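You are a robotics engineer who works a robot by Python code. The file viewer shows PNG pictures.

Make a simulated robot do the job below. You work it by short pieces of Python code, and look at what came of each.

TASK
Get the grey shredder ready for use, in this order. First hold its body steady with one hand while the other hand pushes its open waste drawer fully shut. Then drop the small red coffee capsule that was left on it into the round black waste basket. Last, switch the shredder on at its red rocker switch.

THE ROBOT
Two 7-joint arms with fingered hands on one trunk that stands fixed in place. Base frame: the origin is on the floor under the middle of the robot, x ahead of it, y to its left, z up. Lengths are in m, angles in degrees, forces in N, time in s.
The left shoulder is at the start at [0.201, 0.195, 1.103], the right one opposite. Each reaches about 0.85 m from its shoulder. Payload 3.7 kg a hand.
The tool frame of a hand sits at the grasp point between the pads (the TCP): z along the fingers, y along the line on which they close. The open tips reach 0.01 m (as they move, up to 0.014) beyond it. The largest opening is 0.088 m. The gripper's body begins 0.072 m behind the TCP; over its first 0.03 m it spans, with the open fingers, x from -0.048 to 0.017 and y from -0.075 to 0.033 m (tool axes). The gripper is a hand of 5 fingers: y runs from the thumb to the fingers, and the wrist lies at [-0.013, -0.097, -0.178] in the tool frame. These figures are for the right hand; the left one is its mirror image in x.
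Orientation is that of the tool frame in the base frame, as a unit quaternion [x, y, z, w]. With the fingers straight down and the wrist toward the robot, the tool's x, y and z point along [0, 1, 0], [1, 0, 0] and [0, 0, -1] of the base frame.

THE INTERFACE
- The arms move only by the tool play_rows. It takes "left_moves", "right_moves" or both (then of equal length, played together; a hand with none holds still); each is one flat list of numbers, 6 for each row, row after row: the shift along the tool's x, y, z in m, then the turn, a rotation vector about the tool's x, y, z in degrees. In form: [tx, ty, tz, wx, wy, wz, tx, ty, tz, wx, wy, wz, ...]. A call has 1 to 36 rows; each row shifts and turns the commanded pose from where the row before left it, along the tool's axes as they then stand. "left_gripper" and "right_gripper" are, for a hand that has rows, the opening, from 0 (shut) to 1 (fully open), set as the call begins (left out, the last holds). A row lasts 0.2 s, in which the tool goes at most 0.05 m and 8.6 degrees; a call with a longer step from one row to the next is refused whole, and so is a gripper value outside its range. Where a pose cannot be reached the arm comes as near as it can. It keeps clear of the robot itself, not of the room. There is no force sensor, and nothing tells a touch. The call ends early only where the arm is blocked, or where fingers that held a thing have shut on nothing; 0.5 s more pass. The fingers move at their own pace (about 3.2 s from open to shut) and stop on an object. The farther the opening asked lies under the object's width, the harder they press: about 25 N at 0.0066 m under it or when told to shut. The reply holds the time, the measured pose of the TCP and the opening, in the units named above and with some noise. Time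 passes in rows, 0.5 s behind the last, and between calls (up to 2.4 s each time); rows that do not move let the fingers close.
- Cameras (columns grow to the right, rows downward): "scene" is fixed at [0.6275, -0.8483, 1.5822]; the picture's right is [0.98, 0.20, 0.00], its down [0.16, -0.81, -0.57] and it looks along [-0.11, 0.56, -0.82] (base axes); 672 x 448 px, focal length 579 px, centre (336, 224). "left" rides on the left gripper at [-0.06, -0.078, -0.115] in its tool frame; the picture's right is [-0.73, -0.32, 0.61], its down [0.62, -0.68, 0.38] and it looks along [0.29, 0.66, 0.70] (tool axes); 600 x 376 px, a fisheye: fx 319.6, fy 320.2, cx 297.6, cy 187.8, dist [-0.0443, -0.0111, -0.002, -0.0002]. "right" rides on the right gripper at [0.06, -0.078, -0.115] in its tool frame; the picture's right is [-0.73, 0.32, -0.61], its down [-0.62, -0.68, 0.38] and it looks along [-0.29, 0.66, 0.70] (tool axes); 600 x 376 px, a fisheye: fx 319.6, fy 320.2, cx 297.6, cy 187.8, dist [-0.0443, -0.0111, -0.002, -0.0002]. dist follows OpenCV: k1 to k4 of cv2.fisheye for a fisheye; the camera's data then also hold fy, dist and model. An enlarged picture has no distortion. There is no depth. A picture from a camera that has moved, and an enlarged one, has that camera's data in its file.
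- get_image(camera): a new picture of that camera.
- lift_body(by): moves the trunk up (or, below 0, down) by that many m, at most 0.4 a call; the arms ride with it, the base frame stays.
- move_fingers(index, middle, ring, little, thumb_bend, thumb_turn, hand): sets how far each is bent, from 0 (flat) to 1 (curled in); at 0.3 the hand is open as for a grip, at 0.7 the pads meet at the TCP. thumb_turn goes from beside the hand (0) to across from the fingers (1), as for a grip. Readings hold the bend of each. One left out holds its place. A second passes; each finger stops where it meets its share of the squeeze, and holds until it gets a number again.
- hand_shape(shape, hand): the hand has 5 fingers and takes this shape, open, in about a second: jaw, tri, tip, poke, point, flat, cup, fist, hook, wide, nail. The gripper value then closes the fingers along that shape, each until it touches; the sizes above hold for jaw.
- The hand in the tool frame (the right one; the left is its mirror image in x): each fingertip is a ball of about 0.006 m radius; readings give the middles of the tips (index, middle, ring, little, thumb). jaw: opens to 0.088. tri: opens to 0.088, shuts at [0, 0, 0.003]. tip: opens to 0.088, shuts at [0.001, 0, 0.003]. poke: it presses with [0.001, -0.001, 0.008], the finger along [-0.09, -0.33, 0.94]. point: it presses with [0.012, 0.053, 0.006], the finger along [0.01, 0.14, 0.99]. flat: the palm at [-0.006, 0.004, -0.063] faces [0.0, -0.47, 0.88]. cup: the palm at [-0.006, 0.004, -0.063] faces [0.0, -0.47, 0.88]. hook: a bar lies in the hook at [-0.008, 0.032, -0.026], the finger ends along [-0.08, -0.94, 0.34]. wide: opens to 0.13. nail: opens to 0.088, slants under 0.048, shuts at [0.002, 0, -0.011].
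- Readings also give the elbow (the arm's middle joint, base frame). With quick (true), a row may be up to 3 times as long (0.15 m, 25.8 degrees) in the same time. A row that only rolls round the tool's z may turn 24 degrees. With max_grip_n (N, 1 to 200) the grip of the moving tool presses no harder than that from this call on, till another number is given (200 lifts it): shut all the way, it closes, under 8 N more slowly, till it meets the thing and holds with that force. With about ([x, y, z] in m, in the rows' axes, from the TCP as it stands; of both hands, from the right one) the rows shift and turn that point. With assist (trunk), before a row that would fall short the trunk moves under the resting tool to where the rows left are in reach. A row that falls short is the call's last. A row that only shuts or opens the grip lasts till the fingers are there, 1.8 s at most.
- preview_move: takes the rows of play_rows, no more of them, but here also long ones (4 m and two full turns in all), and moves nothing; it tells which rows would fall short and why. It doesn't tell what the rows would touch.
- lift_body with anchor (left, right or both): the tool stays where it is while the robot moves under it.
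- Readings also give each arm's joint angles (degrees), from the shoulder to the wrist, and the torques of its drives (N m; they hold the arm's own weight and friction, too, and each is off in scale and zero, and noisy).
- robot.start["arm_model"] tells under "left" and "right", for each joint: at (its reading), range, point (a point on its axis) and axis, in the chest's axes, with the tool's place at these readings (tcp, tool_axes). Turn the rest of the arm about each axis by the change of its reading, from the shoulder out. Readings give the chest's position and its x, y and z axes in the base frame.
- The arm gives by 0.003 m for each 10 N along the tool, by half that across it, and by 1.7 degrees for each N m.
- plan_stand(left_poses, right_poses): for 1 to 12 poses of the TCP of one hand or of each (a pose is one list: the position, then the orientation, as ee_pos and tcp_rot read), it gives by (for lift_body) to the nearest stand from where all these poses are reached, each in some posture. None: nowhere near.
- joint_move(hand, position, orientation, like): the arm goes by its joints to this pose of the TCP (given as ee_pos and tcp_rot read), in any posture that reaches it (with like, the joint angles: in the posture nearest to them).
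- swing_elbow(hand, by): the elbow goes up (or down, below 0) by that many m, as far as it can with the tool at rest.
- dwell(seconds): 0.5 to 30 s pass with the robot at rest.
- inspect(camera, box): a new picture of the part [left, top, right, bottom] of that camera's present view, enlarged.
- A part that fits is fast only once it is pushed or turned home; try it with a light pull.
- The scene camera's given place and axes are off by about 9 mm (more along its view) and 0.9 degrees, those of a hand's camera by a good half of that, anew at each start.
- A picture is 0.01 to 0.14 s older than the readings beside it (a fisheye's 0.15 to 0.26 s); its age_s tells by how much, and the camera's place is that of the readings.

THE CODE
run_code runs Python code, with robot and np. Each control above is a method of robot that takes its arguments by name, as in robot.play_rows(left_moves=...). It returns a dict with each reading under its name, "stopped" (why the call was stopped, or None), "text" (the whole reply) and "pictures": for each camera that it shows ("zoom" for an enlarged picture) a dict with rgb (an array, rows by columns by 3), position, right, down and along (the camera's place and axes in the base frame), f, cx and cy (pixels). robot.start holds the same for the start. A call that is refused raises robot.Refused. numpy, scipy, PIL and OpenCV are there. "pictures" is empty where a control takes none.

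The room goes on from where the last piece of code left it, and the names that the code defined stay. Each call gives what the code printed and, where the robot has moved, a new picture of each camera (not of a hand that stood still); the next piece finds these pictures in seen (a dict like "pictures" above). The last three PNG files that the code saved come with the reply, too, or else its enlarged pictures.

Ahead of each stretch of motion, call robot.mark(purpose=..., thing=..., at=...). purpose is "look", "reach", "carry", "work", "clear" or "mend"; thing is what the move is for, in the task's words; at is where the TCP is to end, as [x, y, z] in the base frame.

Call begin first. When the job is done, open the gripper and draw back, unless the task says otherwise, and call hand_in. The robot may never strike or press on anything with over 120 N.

Request:
begin()

```text
The code runs in /workdir/runs/start0.
time: 0.0
left_ee_pos: [0.5975, -0.0114, 0.922]
left_tcp_rot: [0.706, 0.708, 0.0, 0.0]
left_width: 0.0877
left_shape: jaw
left_bend: [0.3, 0.3, 0.3, 0.3, 0.3, 0.97]
left_fingertips: [[-0.0053, 0.0487, 0.002], [0.0086, 0.0498, 0.0029], [0.0233, 0.05, 0.0001], [0.0361, 0.0473, -0.0159], [-0.0008, -0.0502, 0.001]]
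left_joint angles: [92.1, 18.2, -62.1, 123.3, 33.2, -115.2, 74.8]
left_joint torques: [14.5, -0.51, 7.52, 1.49, -0.43, 0.32, -0.1]
left_elbow: [0.4903, 0.2744, 0.9599]
right_ee_pos: [0.2948, -0.4186, 0.8246]
right_tcp_rot: [0.707, 0.707, 0.002, -0.001]
right_width: 0.0878
right_shape: jaw
right_bend: [0.3, 0.3, 0.3, 0.3, 0.3, 0.97]
right_fingertips: [[0.0047, 0.0488, 0.0019], [-0.0093, 0.0507, 0.0029], [-0.0238, 0.0499, 0.0002], [-0.0354, 0.0489, -0.016], [0.0004, -0.0507, 0.0017]]
right_joint angles: [34.9, 133.2, -92.7, 143.8, -77.3, -36.0, 162.1]
right_joint torques: [-0.26, 12.21, 0.71, -0.96, 0.11, -0.51, 0.04]
right_elbow: [0.185, -0.4579, 1.3076]
trunk travel left (down, up): [-0.128, 0.287]
chest position: [0.1844, 0.0009, 1.1118]
chest axes: [[0.8578, 0.0, -0.5139], [0.0, 1.0, 0.0], [0.5139, 0.0, 0.8578]]
at 0 s; pictures: scene, right, left
```

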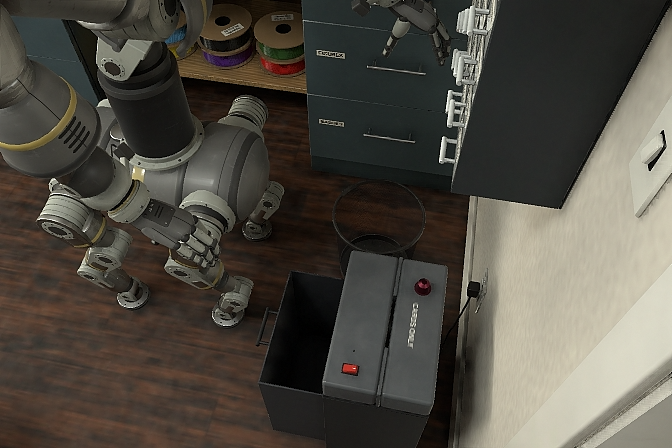

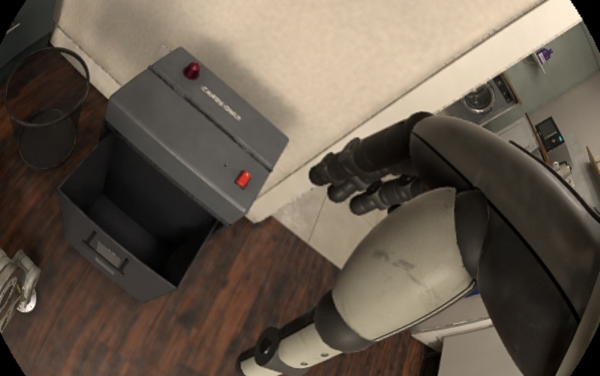

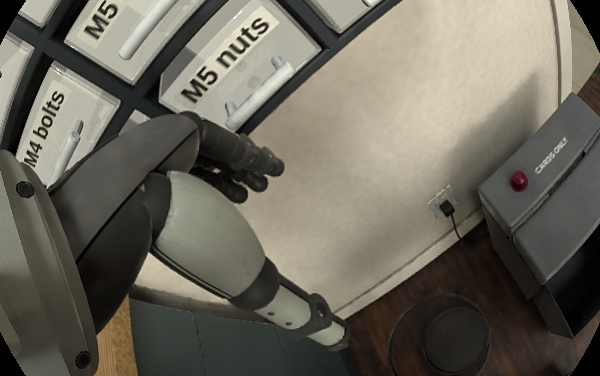

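```python
import json
S=robot.start
for k,v in S.items():
    if k not in('pictures','text'): print(k,v)
for c,p in S['pictures'].items():
    print(c,{k:v for k,v in p.items() if k!='rgb'})
from PIL import Image
for c,p in S['pictures'].items():
    im=Image.fromarray(p['rgb']); im.resize((im.width*2,im.height*2),Image.LANCZOS).save(f'{c}0.png')
```

```text
stopped None
time 0.0
left_ee_pos [0.5975, -0.0114, 0.922]
left_tcp_rot [0.706, 0.708, 0.0, 0.0]
left_width 0.0877
left_shape jaw
left_bend [0.3, 0.3, 0.3, 0.3, 0.3, 0.97]
left_fingertips [[-0.0053, 0.0487, 0.002], [0.0086, 0.0498, 0.0029], [0.0233, 0.05, 0.0001], [0.0361, 0.0473, -0.0159], [-0.0008, -0.0502, 0.001]]
left_joint angles [92.1, 18.2, -62.1, 123.3, 33.2, -115.2, 74.8]
left_joint torques [14.5, -0.51, 7.52, 1.49, -0.43, 0.32, -0.1]
left_elbow [0.4903, 0.2744, 0.9599]
right_ee_pos [0.2948, -0.4186, 0.8246]
right_tcp_rot [0.707, 0.707, 0.002, -0.001]
right_width 0.0878
right_shape jaw
right_bend [0.3, 0.3, 0.3, 0.3, 0.3, 0.97]
right_fingertips [[0.0047, 0.0488, 0.0019], [-0.0093, 0.0507, 0.0029], [-0.0238, 0.0499, 0.0002], [-0.0354, 0.0489, -0.016], [0.0004, -0.0507, 0.0017]]
right_joint angles [34.9, 133.2, -92.7, 143.8, -77.3, -36.0, 162.1]
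right_joint torques [-0.26, 12.21, 0.71, -0.96, 0.11, -0.51, 0.04]
right_elbow [0.185, -0.4579, 1.3076]
trunk travel left (down, up) [-0.128, 0.287]
chest position [0.1844, 0.0009, 1.1118]
chest axes [[0.8578, 0.0, -0.5139], [0.0, 1.0, 0.0], [0.5139, 0.0, 0.8578]]
arm_model {'left': {'at': [92.1, 18.2, -62.12, 123.29, 33.17, -115.17, 74.78], 'range': [[-66.0, 170.0], [-23.0, 147.0], [-147.0, 147.0], [2.0, 144.0], [-164.0, 164.0], [-115.0, 115.0], [-172.0, 172.0]], 'point': [[0.02, 0.125, 0.0], [0.02, 0.195, 0.0], [0.1148, 0.2262, 0.0035], [0.3437, 0.2738, 0.0259], [0.3418, 0.1819, 0.072], [0.2782, -0.0005, 0.1514], [0.3291, -0.0005, 0.1307]], 'axis': [[0.0, -1.0, 0.0], [-0.0366, 0.0, 0.9993], [-0.9493, -0.3124, -0.0347], [0.1783, -0.4442, -0.878], [0.3047, 0.8734, -0.38], [-0.3626, -0.2625, -0.8942], [-0.9267, -0.0001, 0.3759]], 'slides': [False, False, False, False, False, False, False], 'tcp': [0.4527, -0.0131, 0.0486], 'tool_axes': [[-0.0001, 1.0, 0.0], [0.8579, 0.0001, 0.5139], [0.5139, 0.0001, -0.8579]]}, 'right': {'at': [34.9, 133.23, -92.68, 143.81, -77.28, -35.98, 162.06], 'range': [[-66.0, 170.0], [-23.0, 147.0], [-147.0, 147.0], [2.0, 144.0], [-164.0, 164.0], [-115.0, 115.0], [-172.0, 172.0]], 'point': [[0.02, -0.125, 0.0], [0.02, -0.195, 0.0], [-0.0191, -0.2678, 0.0561], [-0.0991, -0.458, 0.1682], [-0.0438, -0.4694, 0.0823], [0.0689, -0.4309, -0.0893], [0.1199, -0.4307, -0.11]], 'axis': [[0.0, -1.0, 0.0], [-0.8201, 0.0, -0.5722], [-0.3919, -0.7287, 0.5617], [0.8387, -0.032, 0.5436], [0.5395, 0.1842, -0.8216], [0.1126, 0.9512, 0.2872], [0.9268, 0.0036, -0.3756]], 'slides': [False, False, False, False, False, False, False], 'tcp': [0.2434, -0.4176, -0.192], 'tool_axes': [[-0.0032, 1.0, 0.0018], [0.8577, 0.0018, 0.5142], [0.5142, 0.0032, -0.8577]]}}
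scene {'position': array([ 0.6275, -0.8483,  1.5822]), 'right': array([0.9808, 0.1952, 0.    ]), 'down': array([ 0.1606, -0.8072, -0.568 ]), 'along': array([-0.1109,  0.5571, -0.823 ]), 'f': 579.0, 'cx': 336.0, 'cy': 224.0, 'age_s': 0.025}
right {'position': array([ 0.2173, -0.3588,  0.9373]), 'right': array([ 0.3224, -0.7281,  0.6049]), 'down': array([-0.6797, -0.6229, -0.3873]), 'along': array([ 0.6587, -0.2863, -0.6958]), 'f': 319.6, 'cx': 297.6, 'cy': 187.8, 'fy': 320.2, 'dist': array([-0.0443, -0.0111, -0.002 , -0.0002]), 'model': 'fisheye', 'age_s': 0.16}
left {'position': array([ 0.5186, -0.0727,  1.0365]), 'right': array([-0.3221, -0.726 , -0.6077]), 'down': array([-0.682 ,  0.6231, -0.3829]), 'along': array([ 0.6566,  0.291 , -0.6958]), 'f': 319.6, 'cx': 297.6, 'cy': 187.8, 'fy': 320.2, 'dist': array([-0.0443, -0.0111, -0.002 , -0.0002]), 'model': 'fisheye', 'age_s': 0.198}
at 0 s; pictures: scene0.png, right0.png, left0.png
```

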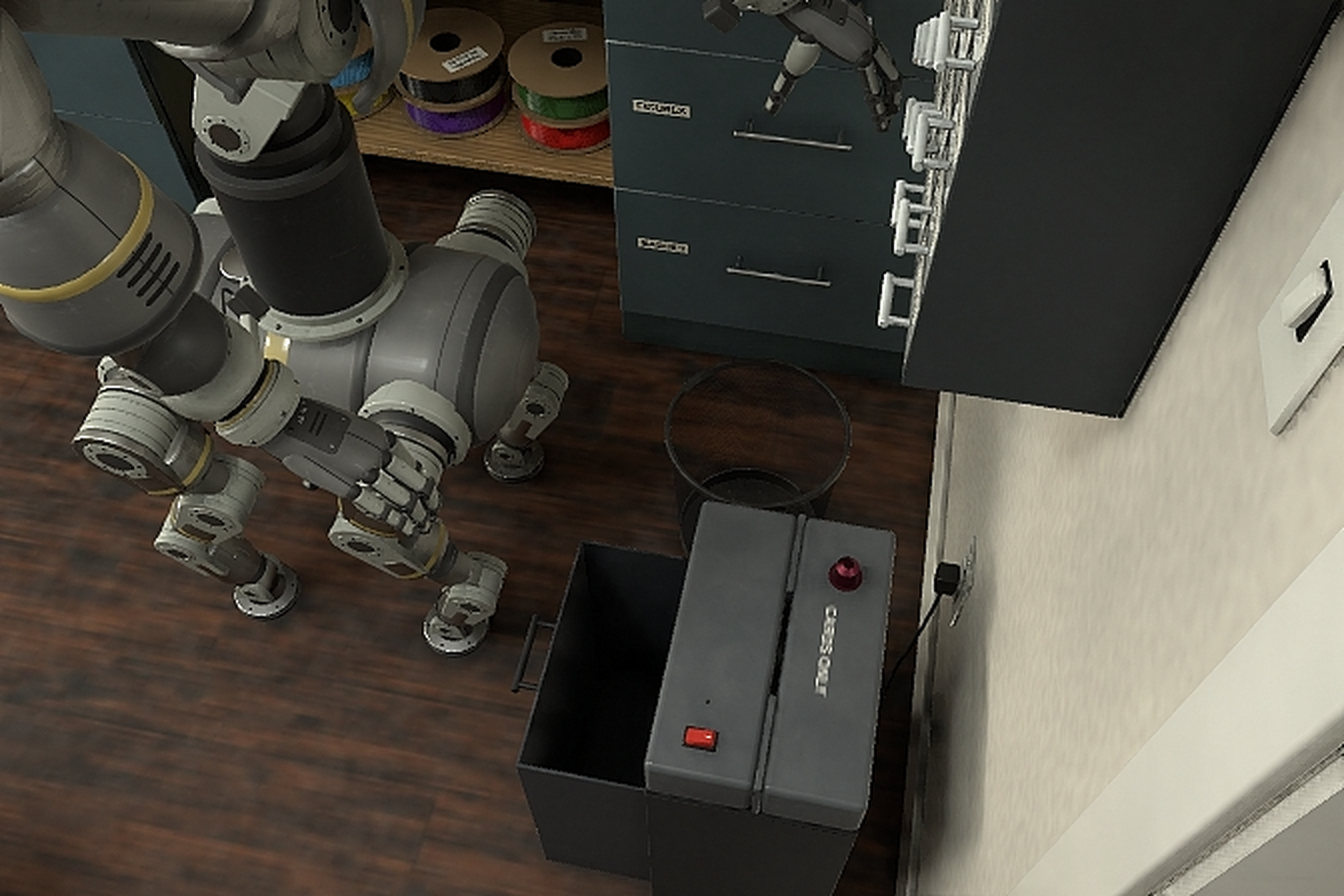

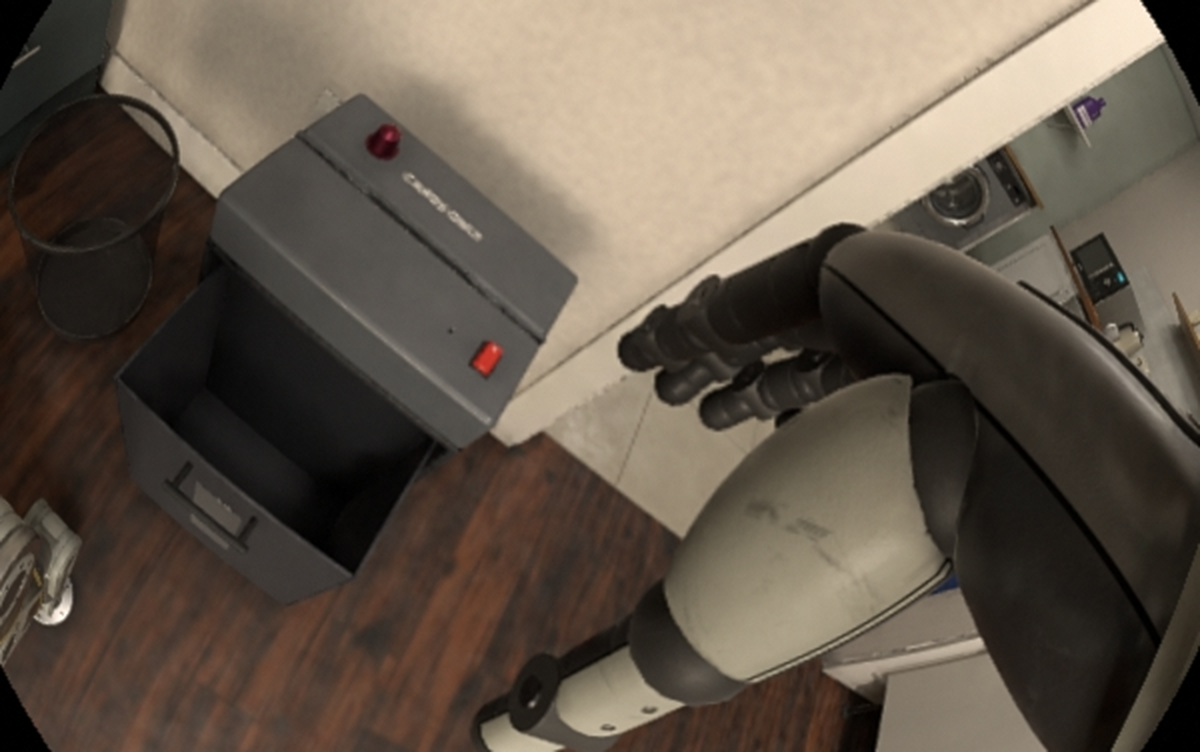

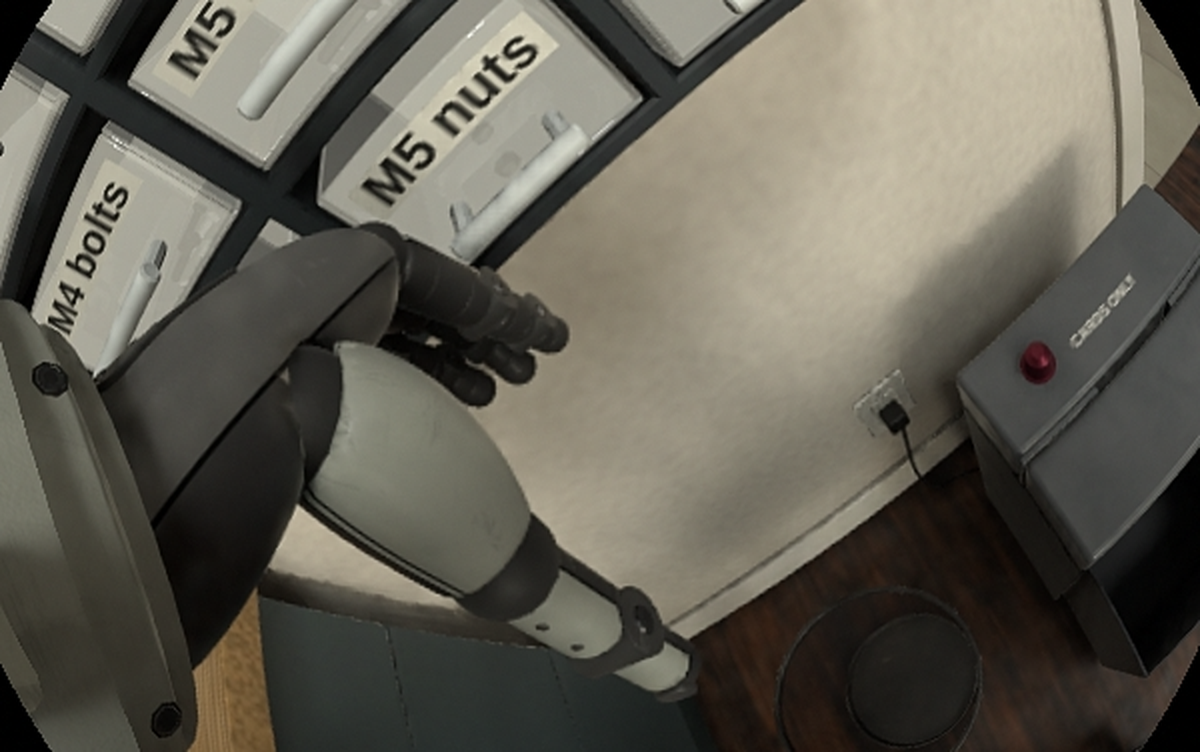

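```python
Z={}
def zoom(name,cam,box):
    r=robot.inspect(camera=cam,box=box); p=r['pictures']['zoom']; Z[name]=p
    Image.fromarray(p['rgb']).save(name+'.png')
    print(name,p['rgb'].shape,{k:v for k,v in p.items() if k!='rgb'})
    return p
zoom('s1','scene',[240,230,480,448])
zoom('r1','right',[40,30,310,310])
zoom('l1','left',[380,80,600,376])
```

```text
s1 (448, 672, 3) {'position': array([ 0.6275, -0.8483,  1.5822]), 'right': array([0.9808, 0.1952, 0.    ]), 'down': array([ 0.1606, -0.8072, -0.568 ]), 'along': array([-0.1109,  0.5571, -0.823 ]), 'f': 1189.8, 'cx': 286.7, 'cy': -12.3, 'age_s': 0.025}
r1 (600, 600, 3) {'position': array([ 0.2173, -0.3588,  0.9373]), 'right': array([ 0.3224, -0.7281,  0.6049]), 'down': array([-0.6797, -0.6229, -0.3873]), 'along': array([ 0.6587, -0.2863, -0.6958]), 'f': 428.4, 'cx': 577.1, 'cy': 350.1, 'age_s': 0.16}
l1 (600, 600, 3) {'position': array([ 0.5186, -0.0727,  1.0365]), 'right': array([-0.3221, -0.726 , -0.6077]), 'down': array([-0.682 ,  0.6231, -0.3829]), 'along': array([ 0.6566,  0.291 , -0.6958]), 'f': 216.4, 'cx': 135.7, 'cy': 135.7, 'age_s': 0.198}
at 0 s; pictures: s1.png, r1.png, l1.png
```

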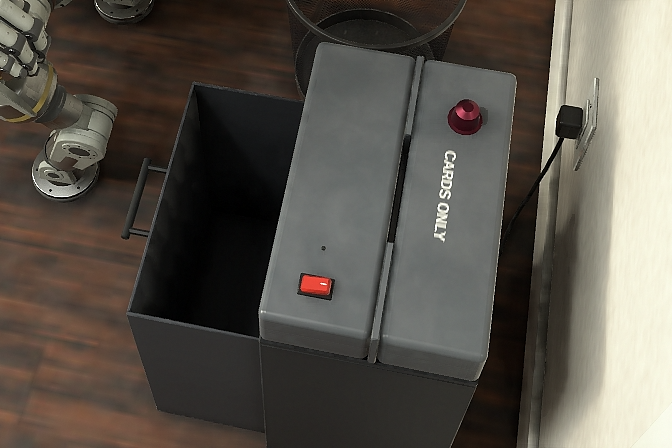

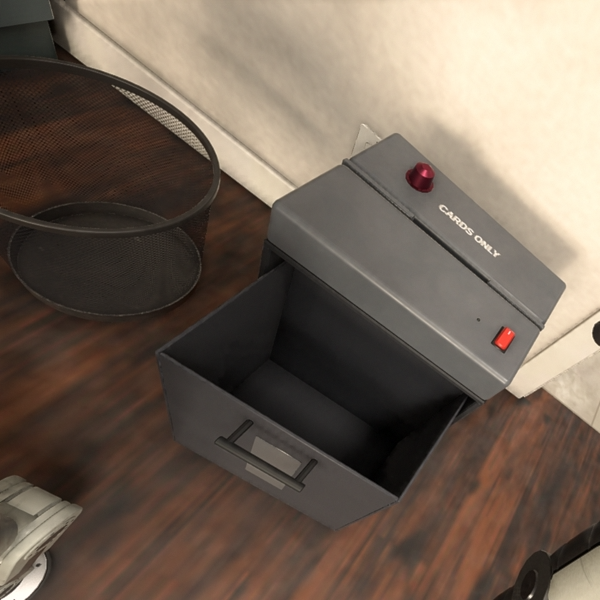

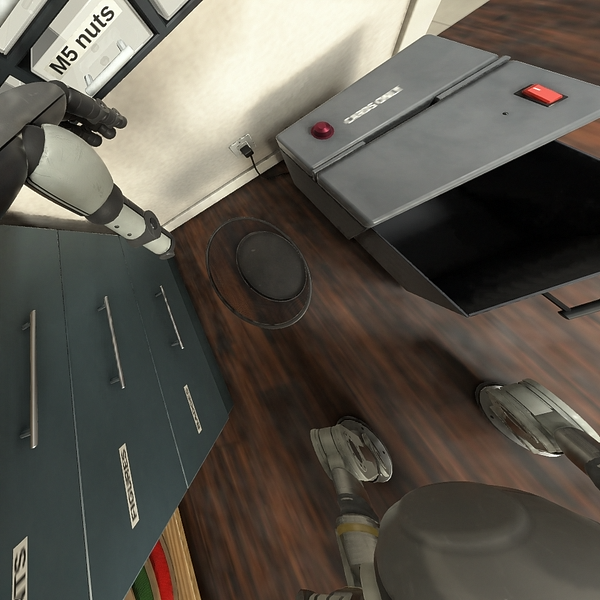

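```python
import cv2
from scipy.spatial.transform import Rotation as Rot
np.set_printoptions(precision=4,suppress=True,linewidth=150)
def ray(p,u,v):
    if p.get('model')=='fisheye':
        K=np.array([[p['f'],0,p['cx']],[0,p['fy'],p['cy']],[0,0,1.]])
        x,y=cv2.fisheye.undistortPoints(np.array([[[u,v]]],float),K,np.array(p['dist'],float))[0,0]
    else:
        x=(u-p['cx'])/p['f'];y=(v-p['cy'])/p['f']
    d=x*np.array(p['right'])+y*np.array(p['down'])+np.array(p['along'])
    return np.array(p['position'],float),d/np.linalg.norm(d)
def proj(p,X):
    d=np.asarray(X,float)-p['position']
    c=np.array([d@p['right'],d@p['down'],d@p['along']])
    if p.get('model')=='fisheye':
        r=np.hypot(c[0],c[1]);th=np.arctan2(r,c[2]);k=p['dist']
        td=th*(1+k[0]*th**2+k[1]*th**4+k[2]*th**6+k[3]*th**8)
        return np.array([p['cx']+p['f']*td*c[0]/r,p['cy']+p['fy']*td*c[1]/r])
    return np.array([p['cx']+p['f']*c[0]/c[2],p['cy']+p['f']*c[1]/c[2]])
def tri(obs):
    A=np.zeros((3,3));b=np.zeros(3);rs=[]
    for p,u,v in obs:
        if isinstance(p,str):p=Z[p]
        o,d=ray(p,u,v);M=np.eye(3)-np.outer(d,d);A+=M;b+=M@o;rs.append((o,M))
    X=np.linalg.solve(A,b)
    return X,np.array([np.linalg.norm(M@(X-o)) for o,M in rs])
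def onz(p,u,v,z):
    if isinstance(p,str):p=Z[p]
    o,d=ray(p,u,v);return o+d*(z-o[2])/d[2]
print('cap top',tri([('s1',467,108),('r1',425,170),('l1',323,128)]))
print('switch',tri([('s1',316,284),('r1',504,338),('l1',542,94)]))
print('led',tri([('s1',323.5,248),('r1',478.5,319.5),('l1',506,114)]))
print('drawer far corner',tri([('s1',193,83),('r1',156,352),('l1',468,316)]))
print('drawer near corner',tri([('s1',127,314),('r1',398,500)]))
print('handle far end',tri([('s1',148,159),('r1',218,441),('l1',562,314)]))
print('handle near end',tri([('s1',125,238),('r1',303,488)]))
print('drawer near bottom',tri([('s1',158,410),('r1',333,529)]))
print('top back far',tri([('s1',516,75),('r1',397,133),('l1',277,136)]))
print('top back near',tri([('s1',487,361),('r1',565,284),('l1',429,35)]))
print('top front far',tri([('s1',320,43),('r1',274,204),('l1',372,222)]))
print('top front near',tri([('s1',260,312),('r1',507,385)]))
zoom('s2','scene',[320,330,400,400])
zoom('s3','scene',[380,255,470,315])
zoom('s4','scene',[310,160,460,280])
```

```text
cap top (array([ 0.6937, -0.2285,  0.5076]), array([0.0029, 0.004 , 0.0017]))
switch (array([ 0.5741, -0.4409,  0.4895]), array([0.0015, 0.0022, 0.0019]))
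led (array([ 0.5744, -0.401 ,  0.4843]), array([0.0008, 0.0016, 0.0015]))
drawer far corner (array([ 0.3754, -0.1733,  0.3557]), array([0.0046, 0.0086, 0.006 ]))
drawer near corner (array([ 0.3749, -0.4632,  0.3537]), array([0.0048, 0.0048]))
handle far end (array([ 0.3417, -0.2694,  0.3232]), array([0.0054, 0.0079, 0.006 ]))
handle near end (array([ 0.3412, -0.3663,  0.3137]), array([0.0046, 0.0046]))
drawer near bottom (array([ 0.3735, -0.4607, -0.0225]), array([0.0047, 0.0047]))
top back far (array([ 0.7424, -0.1623,  0.4816]), array([0.0038, 0.0062, 0.0035]))
top back near (array([ 0.7416, -0.4779,  0.4828]), array([0.001 , 0.0013, 0.0013]))
top front far (array([ 0.5278, -0.1616,  0.4771]), array([0.0031, 0.0081, 0.0056]))
top front near (array([ 0.5248, -0.4766,  0.4802]), array([0.0039, 0.0039]))
s2 (448, 672, 3) {'position': array([ 0.6275, -0.8483,  1.5822]), 'right': array([0.9808, 0.1952, 0.    ]), 'down': array([ 0.1606, -0.8072, -0.568 ]), 'along': array([-0.1109,  0.5571, -0.823 ]), 'f': 3705.4, 'cx': 182.4, 'cy': -678.4, 'age_s': 0.025}
s3 (448, 672, 3) {'position': array([ 0.6275, -0.8483,  1.5822]), 'right': array([0.9808, 0.1952, 0.    ]), 'down': array([ 0.1606, -0.8072, -0.568 ]), 'along': array([-0.1109,  0.5571, -0.823 ]), 'f': 4322.9, 'cx': -328.5, 'cy': -231.5, 'age_s': 0.025}
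s4 (448, 672, 3) {'position': array([ 0.6275, -0.8483,  1.5822]), 'right': array([0.9808, 0.1952, 0.    ]), 'down': array([ 0.1606, -0.8072, -0.568 ]), 'along': array([-0.1109,  0.5571, -0.823 ]), 'f': 2161.5, 'cx': 153.1, 'cy': 238.9, 'age_s': 0.025}
at 0 s; pictures: s2.png, s3.png, s4.png
```

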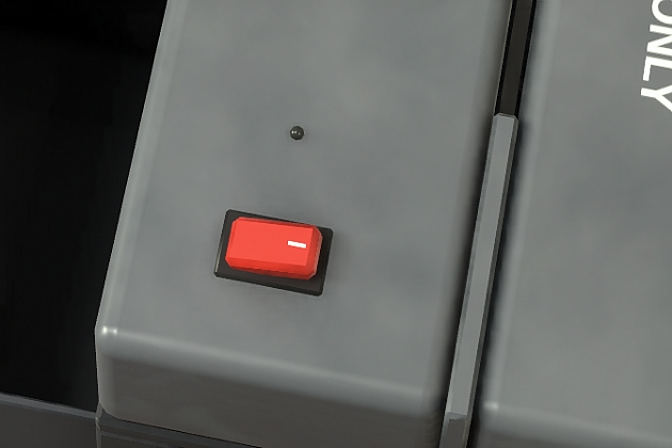

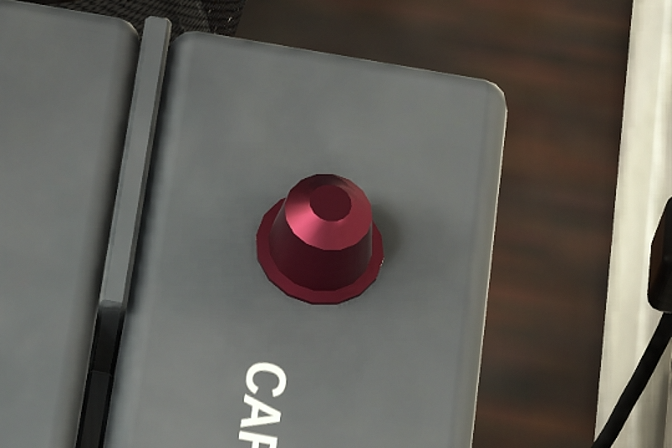

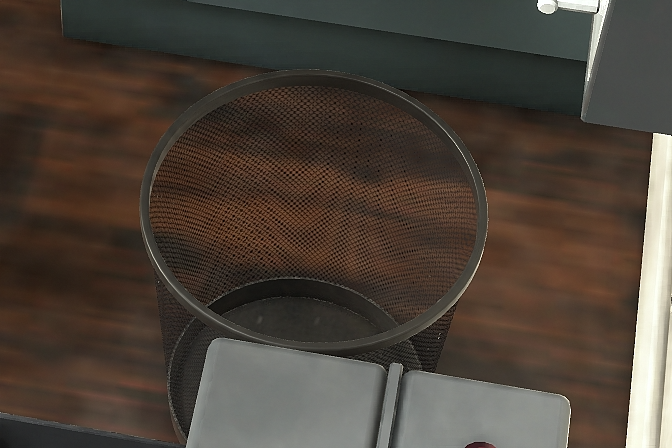

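```python
zoom('s5','scene',[360,0,480,80])
zoom('s6','scene',[150,205,255,275])
zoom('s7','scene',[245,260,350,440])
def pose(r,h): return np.array(r[h+'_ee_pos']),Rot.from_quat(r[h+'_tcp_rot'])
for h,n in(('left','s5'),('right','s6')):
    p,R=pose(S,h)
    for t in S[h+'_fingertips']: print(h,proj(Z[n],p+R.apply(t)))
```

```text
s5 (448, 672, 3) {'position': array([ 0.6275, -0.8483,  1.5822]), 'right': array([0.9808, 0.1952, 0.    ]), 'down': array([ 0.1606, -0.8072, -0.568 ]), 'along': array([-0.1109,  0.5571, -0.823 ]), 'f': 3242.2, 'cx': -134.4, 'cy': 1254.4, 'age_s': 0.025}
s6 (448, 672, 3) {'position': array([ 0.6275, -0.8483,  1.5822]), 'right': array([0.9808, 0.1952, 0.    ]), 'down': array([ 0.1606, -0.8072, -0.568 ]), 'along': array([-0.1109,  0.5571, -0.823 ]), 'f': 3705.4, 'cx': 1190.4, 'cy': 121.6, 'age_s': 0.025}
s7 (448, 672, 3) {'position': array([ 0.6275, -0.8483,  1.5822]), 'right': array([0.9808, 0.1952, 0.    ]), 'down': array([ 0.1606, -0.8072, -0.568 ]), 'along': array([-0.1109,  0.5571, -0.823 ]), 'f': 1441.0, 'cx': 431.8, 'cy': -89.6, 'age_s': 0.025}
left [447.8459 312.7977]
left [455.0398 286.881 ]
left [461.261  249.7726]
left [464.0329 180.6605]
left [134.585  261.1454]
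right [391.7793 266.3435]
right [381.7796 318.2307]
right [357.2249 362.9129]
right [324.0824 368.7771]
right [ -2.7199 213.7796]
at 0 s; pictures: s5.png, s6.png, s7.png
```

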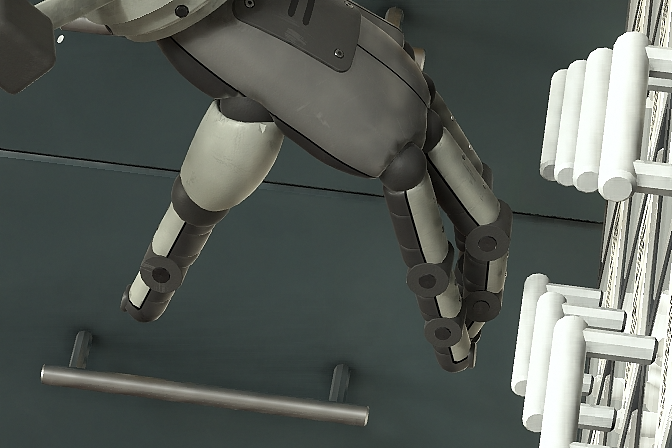

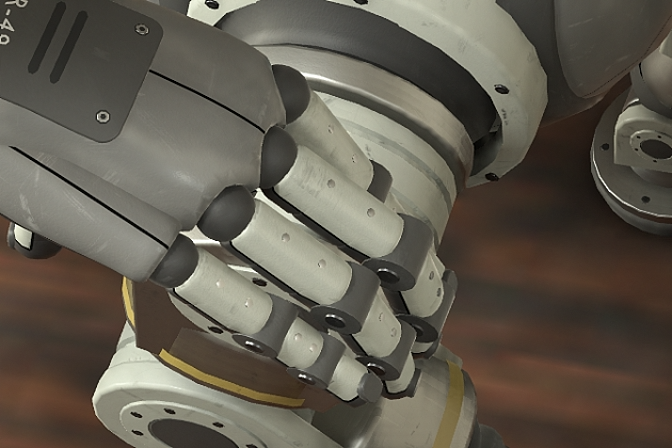

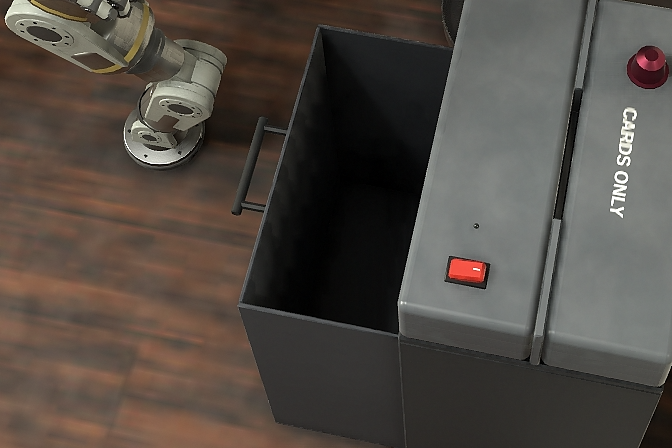

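```python
zoom('r2','right',[205,135,285,215])
zoom('r3','right',[140,35,230,125])
zoom('r4','right',[50,170,190,310])
```

```text
r2 (600, 600, 3) {'position': array([ 0.2173, -0.3588,  0.9373]), 'right': array([ 0.3224, -0.7281,  0.6049]), 'down': array([-0.6797, -0.6229, -0.3873]), 'along': array([ 0.6587, -0.2863, -0.6958]), 'f': 2238.2, 'cx': 682.3, 'cy': 393.8, 'age_s': 0.16}
r3 (600, 600, 3) {'position': array([ 0.2173, -0.3588,  0.9373]), 'right': array([ 0.3224, -0.7281,  0.6049]), 'down': array([-0.6797, -0.6229, -0.3873]), 'along': array([ 0.6587, -0.2863, -0.6958]), 'f': 1533.1, 'cx': 934.8, 'cy': 907.4, 'age_s': 0.16}
r4 (600, 600, 3) {'position': array([ 0.2173, -0.3588,  0.9373]), 'right': array([ 0.3224, -0.7281,  0.6049]), 'down': array([-0.6797, -0.6229, -0.3873]), 'along': array([ 0.6587, -0.2863, -0.6958]), 'f': 761.8, 'cx': 868.3, 'cy': 114.2, 'age_s': 0.16}
at 0 s; pictures: r2.png, r3.png, r4.png
```

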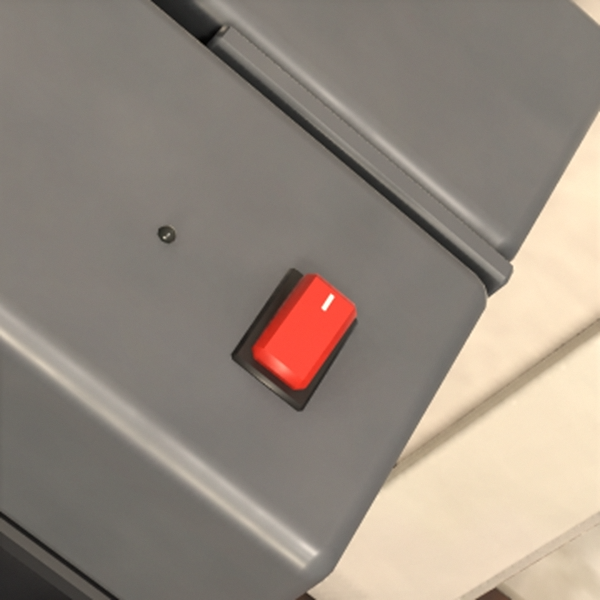

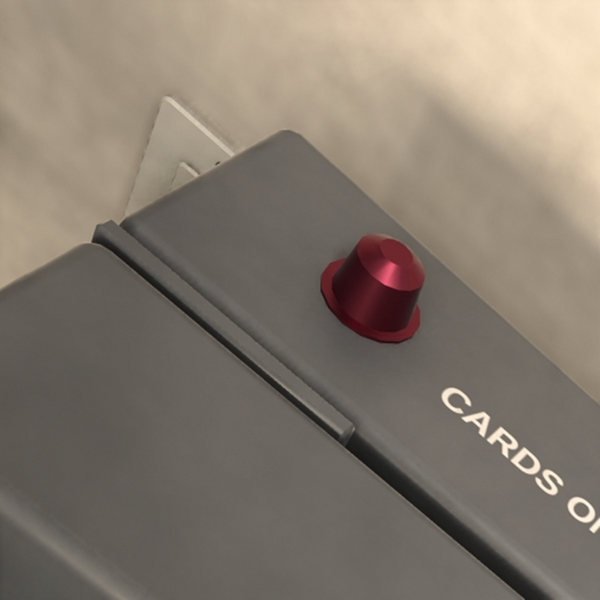

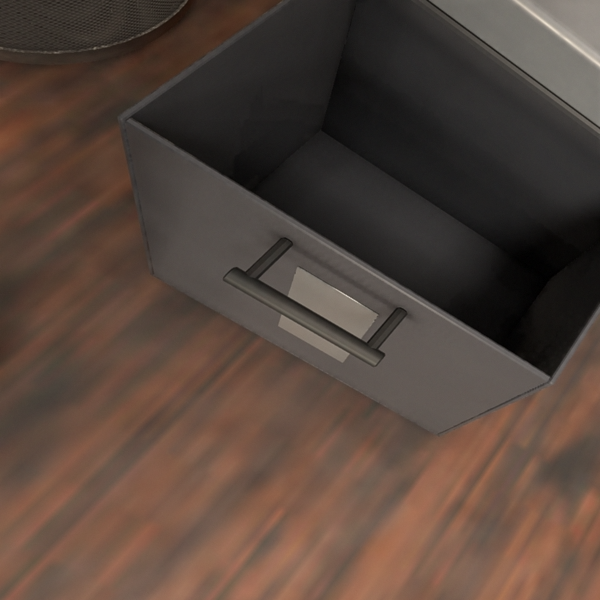

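```python
zoom('l2','left',[475,125,585,235])
zoom('l3','left',[500,220,600,345])
zoom('l4','left',[380,280,500,376])
```

```text
l2 (600, 600, 3) {'position': array([ 0.5186, -0.0727,  1.0365]), 'right': array([-0.3221, -0.726 , -0.6077]), 'down': array([-0.682 ,  0.6231, -0.3829]), 'along': array([ 0.6566,  0.291 , -0.6958]), 'f': 748.6, 'cx': -473.4, 'cy': 330.1, 'age_s': 0.198}
l3 (600, 600, 3) {'position': array([ 0.5186, -0.0727,  1.0365]), 'right': array([-0.3221, -0.726 , -0.6077]), 'down': array([-0.682 ,  0.6231, -0.3829]), 'along': array([ 0.6566,  0.291 , -0.6958]), 'f': 296.4, 'cx': -35.9, 'cy': -35.9, 'age_s': 0.198}
l4 (600, 600, 3) {'position': array([ 0.5186, -0.0727,  1.0365]), 'right': array([-0.3221, -0.726 , -0.6077]), 'down': array([-0.682 ,  0.6231, -0.3829]), 'along': array([ 0.6566,  0.291 , -0.6958]), 'f': 910.5, 'cx': -249.1, 'cy': -233.2, 'age_s': 0.198}
at 0 s; pictures: l2.png, l3.png, l4.png
```

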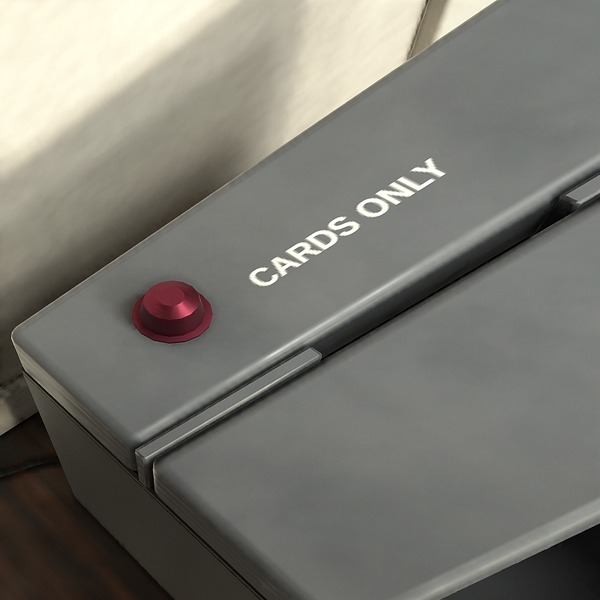

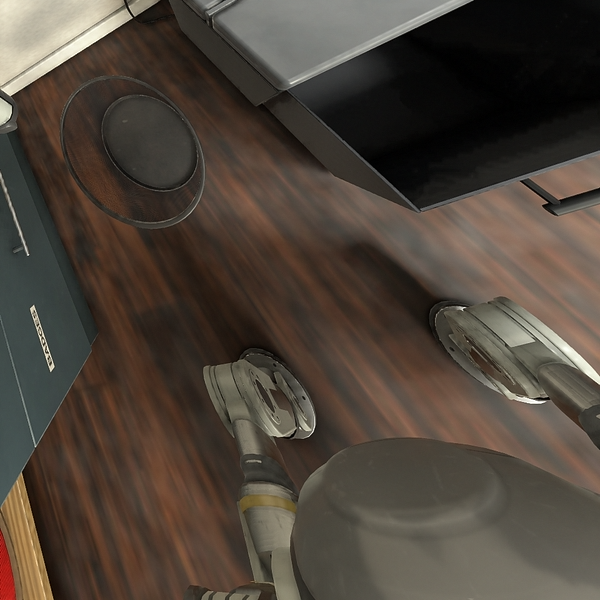

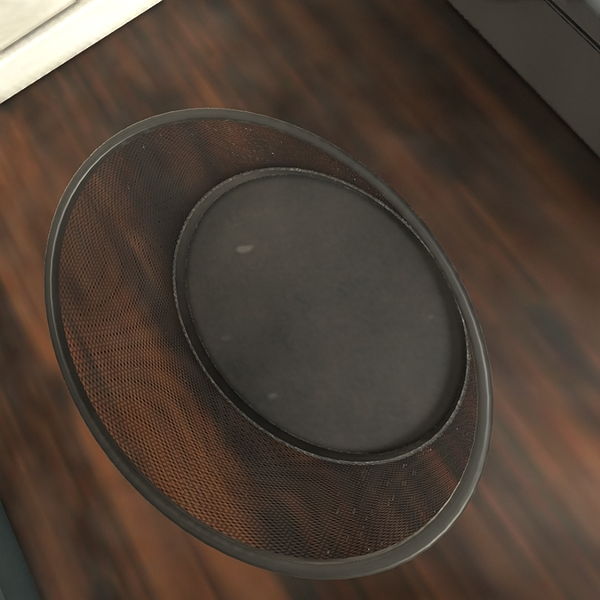

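```python
from scipy.optimize import least_squares
def camof(n): return {'s':'scene','r':'right','l':'left'}[n[0]]
def corr(p,e):
    q=dict(p);B=np.stack([p['right'],p['down'],p['along']],1)
    q['position']=p['position']+B@e[:3];B2=B@Rot.from_rotvec(e[3:]).as_matrix()
    q['right'],q['down'],q['along']=B2.T;return q
OB={
'captop':[('s3',330,202),('r3',395,250),('l2',171,295)],
'led':[('s2',296.5,133),('r2',166.5,234.5),('l1',506,114)],
'mark':[('s2',297,244.5),('r2',328,302)],
'dfar':[('s7',319,25),('r4',119,119),('l3',419,212)],
'dnear':[('s7',238.5,305),('r4',552,382)],
'dbot':[('s7',277,422),('r4',438,434)],
'hfar':[('s7',264,121),('r4',229,275),('l3',550,210)],
'hnear':[('s7',236,211),('r4',379,358)],
'ribfar':[('s3',101,301),('r3',343,433),('l2',321,357)],
'ribnear':[('s2',496,114),('r2',219,36),('l2',576,203)],
'C':[('s3',266,363),('r3',446,391),('l2',252,282)],
}
pl,Rl=pose(S,'left');pr,Rr=pose(S,'right')
KN=[('s5',141,304,pl+Rl.apply(S['left_fingertips'][4]),4),('s5',455,354,pl+Rl.apply(S['left_fingertips'][0]),4),
    ('s6',33,234,pr+Rr.apply(S['right_fingertips'][4]),6),('s6',357,384,pr+Rr.apply(S['right_fingertips'][3]),6)]
def BA(verbose=True):
    names=list(OB);cams=['scene','right','left']
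    x0=np.concatenate([np.zeros(18)]+[tri(OB[n])[0] for n in names])
    def res(x):
        E={c:x[6*i:6*i+6] for i,c in enumerate(cams)};r=[]
        for c in cams:
            s=1 if c=='scene' else .55
            r+=list(E[c][:3]/(np.array([.005,.005,.008])*s))+list(E[c][3:]/(np.radians(.55)*s))
        C={n:corr(Z[n],E[camof(n)]) for n in Z}
        for i,n in enumerate(names):
            X=x[18+3*i:21+3*i]
            for z,u,v in OB[n]: r+=list((proj(C[z],X)-[u,v])/max(1.5,Z[z]['f']*0.0015))
        for z,u,v,X,s in KN: r+=list((proj(C[z],X)-[u,v])/s)
        return np.array(r)
    o=least_squares(res,x0);x=o.x
    sd=np.sqrt(np.diag(np.linalg.inv(o.jac.T@o.jac)))
    E={c:x[6*i:6*i+6] for i,c in enumerate(cams)}
    P={n:x[18+3*i:21+3*i] for i,n in enumerate(names)}
    if verbose:
        print('cost',o.cost,len(o.fun)-len(x))
        for c in cams: print(c,E[c][:3],np.degrees(E[c][3:]))
        for i,n in enumerate(names): print(n,P[n],sd[18+3*i:21+3*i])
    return E,P
E,P=BA()
def C(n): return corr(Z[n],E[camof(n)])
for c,n in(('scene','s0'),('right','r0'),('left','l0')): Z[n]=S['pictures'][c]
# basket rim circle
pts={'s4':[(141,205),(310,69),(488,215),(320,355),(190,108),(440,112),(440,310),(190,310)],
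     'l4':[(45,265),(195,108),(492,390),(320,578),(100,150),(100,440),(400,200),(440,535)]}
def rr(x):
    return [np.linalg.norm(onz(C(n),u,v,x[2])[:2]-x[:2])-x[3] for n in pts for u,v in pts[n]]
o=least_squares(rr,[.55,.08,.3,.12]);print('basket',o.x,np.array(o.fun))
```

```text
cost 11.098268028010425 33
scene [ 0.0018  0.0003 -0.0172] [ 0.4186 -0.3313 -0.1233]
right [-0.0006 -0.0017  0.0107] [0.1726 0.1591 0.1757]
left [ 0.0003  0.0006 -0.0041] [-0.0184  0.1927  0.0874]
captop [ 0.6898 -0.2301  0.5226] [0.002  0.0022 0.0039]
led [ 0.5699 -0.4005  0.4946] [0.0019 0.0019 0.0041]
mark [ 0.5775 -0.4404  0.5044] [0.0021 0.0019 0.0041]
dfar [ 0.3736 -0.1765  0.3741] [0.0021 0.0028 0.0054]
dnear [ 0.3745 -0.4638  0.3755] [0.0022 0.0022 0.0056]
dbot [ 0.3753 -0.4634  0.0166] [0.0031 0.0032 0.0109]
hfar [ 0.3406 -0.2714  0.341 ] [0.0022 0.0025 0.0057]
hnear [ 0.3415 -0.3685  0.3454] [0.0023 0.0023 0.0066]
ribfar [ 0.6306 -0.2588  0.4936] [0.0018 0.0021 0.004 ]
ribnear [ 0.6314 -0.381   0.4938] [0.0019 0.002  0.0041]
C [ 0.6811 -0.2703  0.4942] [0.002  0.0021 0.0041]
basket [0.5556 0.0922 0.2911 0.1297] [ 0.      0.001  -0.0012  0.0023  0.0007  0.0032 -0.0022  0.003   0.0004  0.001  -0.0008 -0.0009 -0.001  -0.0023 -0.0016 -0.0016]
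at 0 s; pictures: none, as the robot has not moved
```

```python
def T(obs): return tri([(C(n),u,v) for n,u,v in obs])
print('top back far',onz(C('s1'),516,75,.49),'back near',onz(C('s1'),487,361,.49),'front far',onz(C('s1'),320,43,.49),'front near',onz(C('s1'),260,312,.49))
print('cap base',[onz(C('s3'),u,v,.495) for u,v in[(257,247),(384,250),(320,304)]])
print('cap shoulder',[onz(C('s3'),u,v,.517) for u,v in[(286,211),(372,211)]])
print('switch frame',[onz(C('s2'),u,v,.497) for u,v in[(226,209),(334,228),(323,291),(214,272)]])
print('switch frame r',[onz(C('r2'),u,v,.497) for u,v in[(292,268),(232,352),(301,404)]])
print('plug',T([('s1',569,120),('l1',247,151)]))
print('handle m5 nuts end',T([('s0',443,160),('l0',288,69)]))
print('wall floor',onz(C('l4'),0,103,0),onz(C('l4'),160,0,0))
def onx(p,u,v,x):
    o,d=ray(p,u,v);return o+d*(x-o[0])/d[0]
print('cab corner back',onx(C('s0'),561,208,.81))
print('cab front',onz(C('s0'),452,192,onx(C('s0'),561,208,.81)[2]))
print('foot',onz(C('s0'),228,314,0.01),onz(C('s0'),257,228,0.01))
print('bench',onz(C('s0'),312,168,0.0),onz(C('s0'),450,190,0.0))
```

```text
top back far [ 0.7377 -0.1626  0.49  ] back near [ 0.7396 -0.4774  0.49  ] front far [ 0.5229 -0.1643  0.49  ] front near [ 0.5227 -0.4737  0.49  ]
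cap base [array([ 0.6722, -0.234 ,  0.495 ]), array([ 0.7082, -0.2277,  0.495 ]), array([ 0.6921, -0.2488,  0.495 ])]
cap shoulder [array([ 0.678 , -0.2333,  0.517 ]), array([ 0.702 , -0.2284,  0.517 ])]
switch frame [array([ 0.5537, -0.4303,  0.497 ]), array([ 0.5876, -0.4296,  0.497 ]), array([ 0.5878, -0.4501,  0.497 ]), array([ 0.554 , -0.4508,  0.497 ])]
switch frame r [array([ 0.5846, -0.4297,  0.497 ]), array([ 0.5526, -0.4291,  0.497 ]), array([ 0.5533, -0.4499,  0.497 ])]
plug (array([ 0.8239, -0.102 ,  0.3122]), array([0.0002, 0.0002]))
handle m5 nuts end (array([ 0.7003, -0.1087,  0.8742]), array([0.0722, 0.0722]))
wall floor [0.8407 0.2578 0.    ] [0.8408 0.0454 0.    ]
cab corner back [ 0.81   -0.4     1.0399]
cab front [ 0.6803 -0.4014  1.0399]
foot [ 0.1499 -0.159   0.01  ] [0.1484 0.1626 0.01  ]
bench [0.2672 0.4624 0.    ] [0.7646 0.4593 0.    ]
at 0 s; pictures: none, as the robot has not moved
```

```python
R0=Rot.from_matrix(np.array([[0,1,0],[1,0,0],[0,0,-1.]]).T)
def ori(yaw=0,pitch=0,roll=0):
    # pitch>0: fingers lean forward (away from the wrist)
    return Rot.from_euler('z',yaw,degrees=True)*Rot.from_euler('y',-pitch,degrees=True)*Rot.from_euler('x',roll,degrees=True)*R0
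def PQ(p,R): return [float(v) for v in list(p)+list(R.as_quat())]
c=onx(C('s0'),561,208,.855);print('cab',c,onz(C('s0'),452,192,c[2]))
for nm,h,ps in [
 ('hold','left',[PQ([.57,-.24,.50],ori(-60))]),
 ('hold45','left',[PQ([.57,-.24,.50],ori(-45))]),
 ('cap','left',[PQ([.69,-.23,.508],ori(-50))]),
 ('cap p15','left',[PQ([.69,-.23,.508],ori(-50,15))]),
 ('basket','left',[PQ([.556,.092,.33],ori(-20))]),
 ('basket low','left',[PQ([.556,.092,.27],ori(-20))]),
 ('push','right',[PQ([.25,-.32,.325],ori(0)),PQ([.44,-.32,.325],ori(0))]),
 ('pushfist','right',[PQ([.28,-.32,.31],ori(0)),PQ([.46,-.32,.31],ori(0))]),
 ('switch','right',[PQ([.578,-.44,.505],ori(-20))]),
 ]:
    r=robot.plan_stand(**{h+'_poses':ps});print(nm,r['text'])
print(r.keys())
```

```text
cab [ 0.855  -0.2848  0.8999] [ 0.6927 -0.2865  0.8999]
hold by: -0.1
hold45 by: -0.1
cap by: -0.1
cap p15 by: -0.1
basket by: -0.1
basket low by: -0.1
push by: -0.1
pushfist by: -0.1
switch by: -0.1
dict_keys(['stopped', 'text', 'by', 'pictures'])
at 0 s; pictures: scene
```

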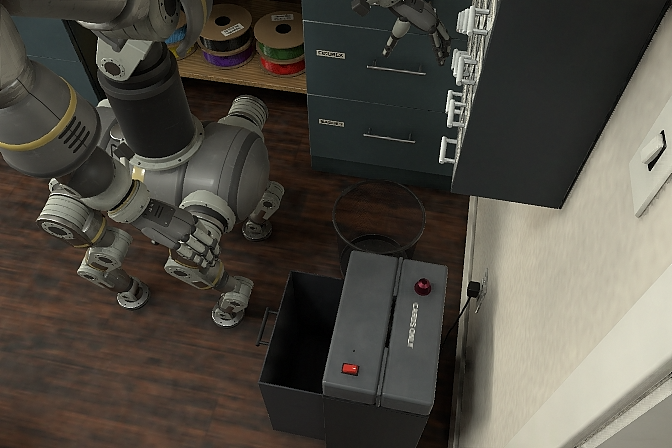

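```python
AM=S['arm_model']
def chest(by):
    L=.1844/.5139;zp=1.1118-L*.8578;c=(1.1118+by-zp)/L;s=np.sqrt(1-c*c)
    return np.array([L*s,0,1.1118+by]),np.array([[c,0,-s],[0,1,0],[s,0,c]]).T
def fk(h,q,ch):
    m=AM[h];R=np.eye(3);t=np.zeros(3);pts=[]
    for i in range(7):
        a=np.array(m['axis'][i]);a/=np.linalg.norm(a);p=np.array(m['point'][i])
        pts.append(R@p+t)
        Ri=Rot.from_rotvec(a*np.radians(q[i]-m['at'][i])).as_matrix()
        t=R@(p-Ri@p)+t;R=R@Ri
    cp,cR=ch
    return cp+cR@(R@m['tcp']+t),Rot.from_matrix(cR@R@np.array(m['tool_axes']).T),np.array([cp+cR@p for p in pts])
def ik(h,p,R,ch,q0,w=2e-5):
    lo,hi=np.array(AM[h]['range']).T;q0=np.clip(q0,lo+.5,hi-.5)
    def f(q):
        a,b,_=fk(h,q,ch);return np.r_[a-p,.2*(b*R.inv()).as_rotvec(),w*(q-q0)]
    o=least_squares(f,q0,bounds=(lo,hi));return o.x,np.linalg.norm(o.fun[:6])
for h in('left','right'):
    a,b,pt=fk(h,S[h+'_joint angles'],chest(0));print(a,pt,np.linalg.norm(pt[3]-pt[1]),np.linalg.norm(pt[5]-pt[3]))
    q=np.array(S[h+'_joint angles']);
    for e in(2,10,20,30,40,50,60):
        q[3]=e;pt=fk(h,q,chest(0))[2];print(e,round(np.linalg.norm(pt[5]-pt[1]),3),end='; ')
    print()
def wd(h,p,R,by):
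    s=1 if h=='left' else -1;cp,cR=chest(by)
    return np.linalg.norm(np.array(p)+R.apply([.013*s,-.097,-.178])-(cp+cR@[.02,.195*s,0]))
for nm,h,p,R in [('hold','left',[.57,-.24,.50],ori(-55)),('hold2','left',[.57,-.225,.50],ori(-55)),('cap','left',[.69,-.23,.508],ori(-45)),('cap15','left',[.69,-.23,.508],ori(-45,15)),
   ('basket','left',[.556,.092,.33],ori(-15)),('push0','right',[.27,-.32,.32],ori(0)),('push1','right',[.45,-.32,.32],ori(0)),('sw','right',[.578,-.44,.505],ori(-20)),('capR','right',[.69,-.23,.508],ori(0)),('basketR','right',[.556,.07,.35],ori(40))]:
    print(nm,[round(wd(h,p,R,by),3) for by in(0,-.03,-.05,-.07,-.1,-.12)])
```

```text
[ 0.5976 -0.013   0.9209] [[ 0.2016  0.125   1.1015]
 [ 0.2016  0.195   1.1015]
 [ 0.2847  0.2262  1.0558]
 [ 0.4926  0.2738  0.9574]
 [ 0.5146  0.1819  0.9979]
 [ 0.5009 -0.0004  1.0988]
 [ 0.5339 -0.0004  1.0549]] 0.3341585561741962 0.308676191095772
2 0.641; 10 0.643; 20 0.641; 30 0.634; 40 0.622; 50 0.606; 60 0.584; 
[ 0.2945 -0.4175  0.8219] [[ 0.2016 -0.125   1.1015]
 [ 0.2016 -0.195   1.1015]
 [ 0.1969 -0.2678  1.1697]
 [ 0.1859 -0.4581  1.3069]
 [ 0.1891 -0.4695  1.2048]
 [ 0.1976 -0.4309  0.9997]
 [ 0.2307 -0.4307  0.9557]] 0.33413328068705406 0.3086497362265752
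2 0.641; 10 0.643; 20 0.641; 30 0.634; 40 0.622; 50 0.605; 60 0.584; 
hold [np.float64(0.637), np.float64(0.595), np.float64(0.571), np.float64(0.549), np.float64(0.52), np.float64(0.503)]
hold2 [np.float64(0.628), np.float64(0.586), np.float64(0.562), np.float64(0.54), np.float64(0.51), np.float64(0.493)]
cap [np.float64(0.691), np.float64(0.646), np.float64(0.621), np.float64(0.599), np.float64(0.568), np.float64(0.55)]
cap15 [np.float64(0.678), np.float64(0.633), np.float64(0.607), np.float64(0.583), np.float64(0.552), np.float64(0.533)]
basket [np.float64(0.653), np.float64(0.607), np.float64(0.58), np.float64(0.554), np.float64(0.518), np.float64(0.494)]
push0 [np.float64(0.62), np.float64(0.592), np.float64(0.574), np.float64(0.557), np.float64(0.533), np.float64(0.517)]
push1 [np.float64(0.637), np.float64(0.598), np.float64(0.574), np.float64(0.551), np.float64(0.519), np.float64(0.498)]
sw [np.float64(0.552), np.float64(0.507), np.float64(0.481), np.float64(0.457), np.float64(0.424), np.float64(0.404)]
capR [np.float64(0.573), np.float64(0.521), np.float64(0.491), np.float64(0.464), np.float64(0.426), np.float64(0.403)]
basketR [np.float64(0.67), np.float64(0.625), np.float64(0.599), np.float64(0.574), np.float64(0.539), np.float64(0.517)]
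at 0 s; pictures: none, as the robot has not moved
```

```python
from scipy.spatial.transform import Slerp
from scipy.interpolate import CubicSpline
CMD={h:pose(S,h) for h in('left','right')}
def path(h,pts,R1=None,n=10,ease=True,start=None,rot_span=(0,1)):
    p0,Ra=start or CMD[h];R1=Ra if R1 is None else R1
    W=np.array([p0]+[np.array(p,float) for p in pts]);d=np.r_[0,np.cumsum(np.linalg.norm(np.diff(W,axis=0),axis=1)+1e-9)];d/=d[-1]
    cs=CubicSpline(d,W,bc_type='natural');sl=Slerp([0,1],Rot.concatenate([Ra,R1]))
    t=np.arange(1,n+1)/n
    if ease:t=.35*t+.65*(3*t**2-2*t**3)
    return [(cs(s),sl(np.clip((s-rot_span[0])/(rot_span[1]-rot_span[0]),0,1))) for s in t]
def rows(h,ps):
    p,R=CMD[h];out=[]
    for q,Q in ps:
        out+=list(R.inv().apply(q-p))+list((R.inv()*Q).as_rotvec(degrees=True));p,R=q,Q
    return [float(v) for v in out]
def prev(**k):
    a={h+'_moves':rows(h,ps) for h,ps in k.items()}
    for n,v in a.items():
        v=np.reshape(v,(-1,6));print(n,'max step',np.linalg.norm(v[:,:3],axis=1).max(),np.linalg.norm(v[:,3:],axis=1).max())
    print(robot.preview_move(**a)['text'])
LOG=[]
def show(r,hs=('left','right')):
    LOG.append(r);print('t',r['time'],'stopped',r['stopped'],'chest',r.get('chest position'))
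    for h in hs:
        p,R=pose(r,h);print(h,p,'err',p-CMD[h][0],(R*CMD[h][1].inv()).as_rotvec(degrees=True),'w',r[h+'_width'],'bend',r[h+'_bend'])
        print('   q',r[h+'_joint angles'],'tau',r[h+'_joint torques'],'elbow',r[h+'_elbow'])
def play(left=None,right=None,**kw):
    k={h:ps for h,ps in(('left',left),('right',right)) if ps}
    r=robot.play_rows(**{h+'_moves':rows(h,ps) for h,ps in k.items()},**kw)
    for h,ps in k.items():CMD[h]=ps[-1]
    show(r);return r
PL=path('left',[[.572,-.07,.80],[.57,-.245,.60]],ori(-55),n=14,rot_span=(.1,1))
PR=path('right',[[.27,-.325,.365]],ori(0),n=14)
prev(left=PL,right=PR)
print(robot.get_image(camera='scene').keys())
```

```text
left_moves max step 0.03775892627329257 5.771737046162309
right_moves max step 0.04423022905691565 0.024132976881708453
every row is in reach
left fingertips at the last pose, as now bent (base frame): [[0.593, -0.29, 0.598], [0.605, -0.283, 0.597], [0.617, -0.275, 0.6], [0.626, -0.266, 0.616], [0.541, -0.206, 0.599]]
right fingertips at the last pose, as now bent (base frame): [[0.318, -0.319, 0.361], [0.319, -0.333, 0.36], [0.319, -0.347, 0.363], [0.317, -0.36, 0.379], [0.219, -0.325, 0.363]]
dict_keys(['stopped', 'text', 'taken', 'pictures'])
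at 0 s; pictures: scene
```

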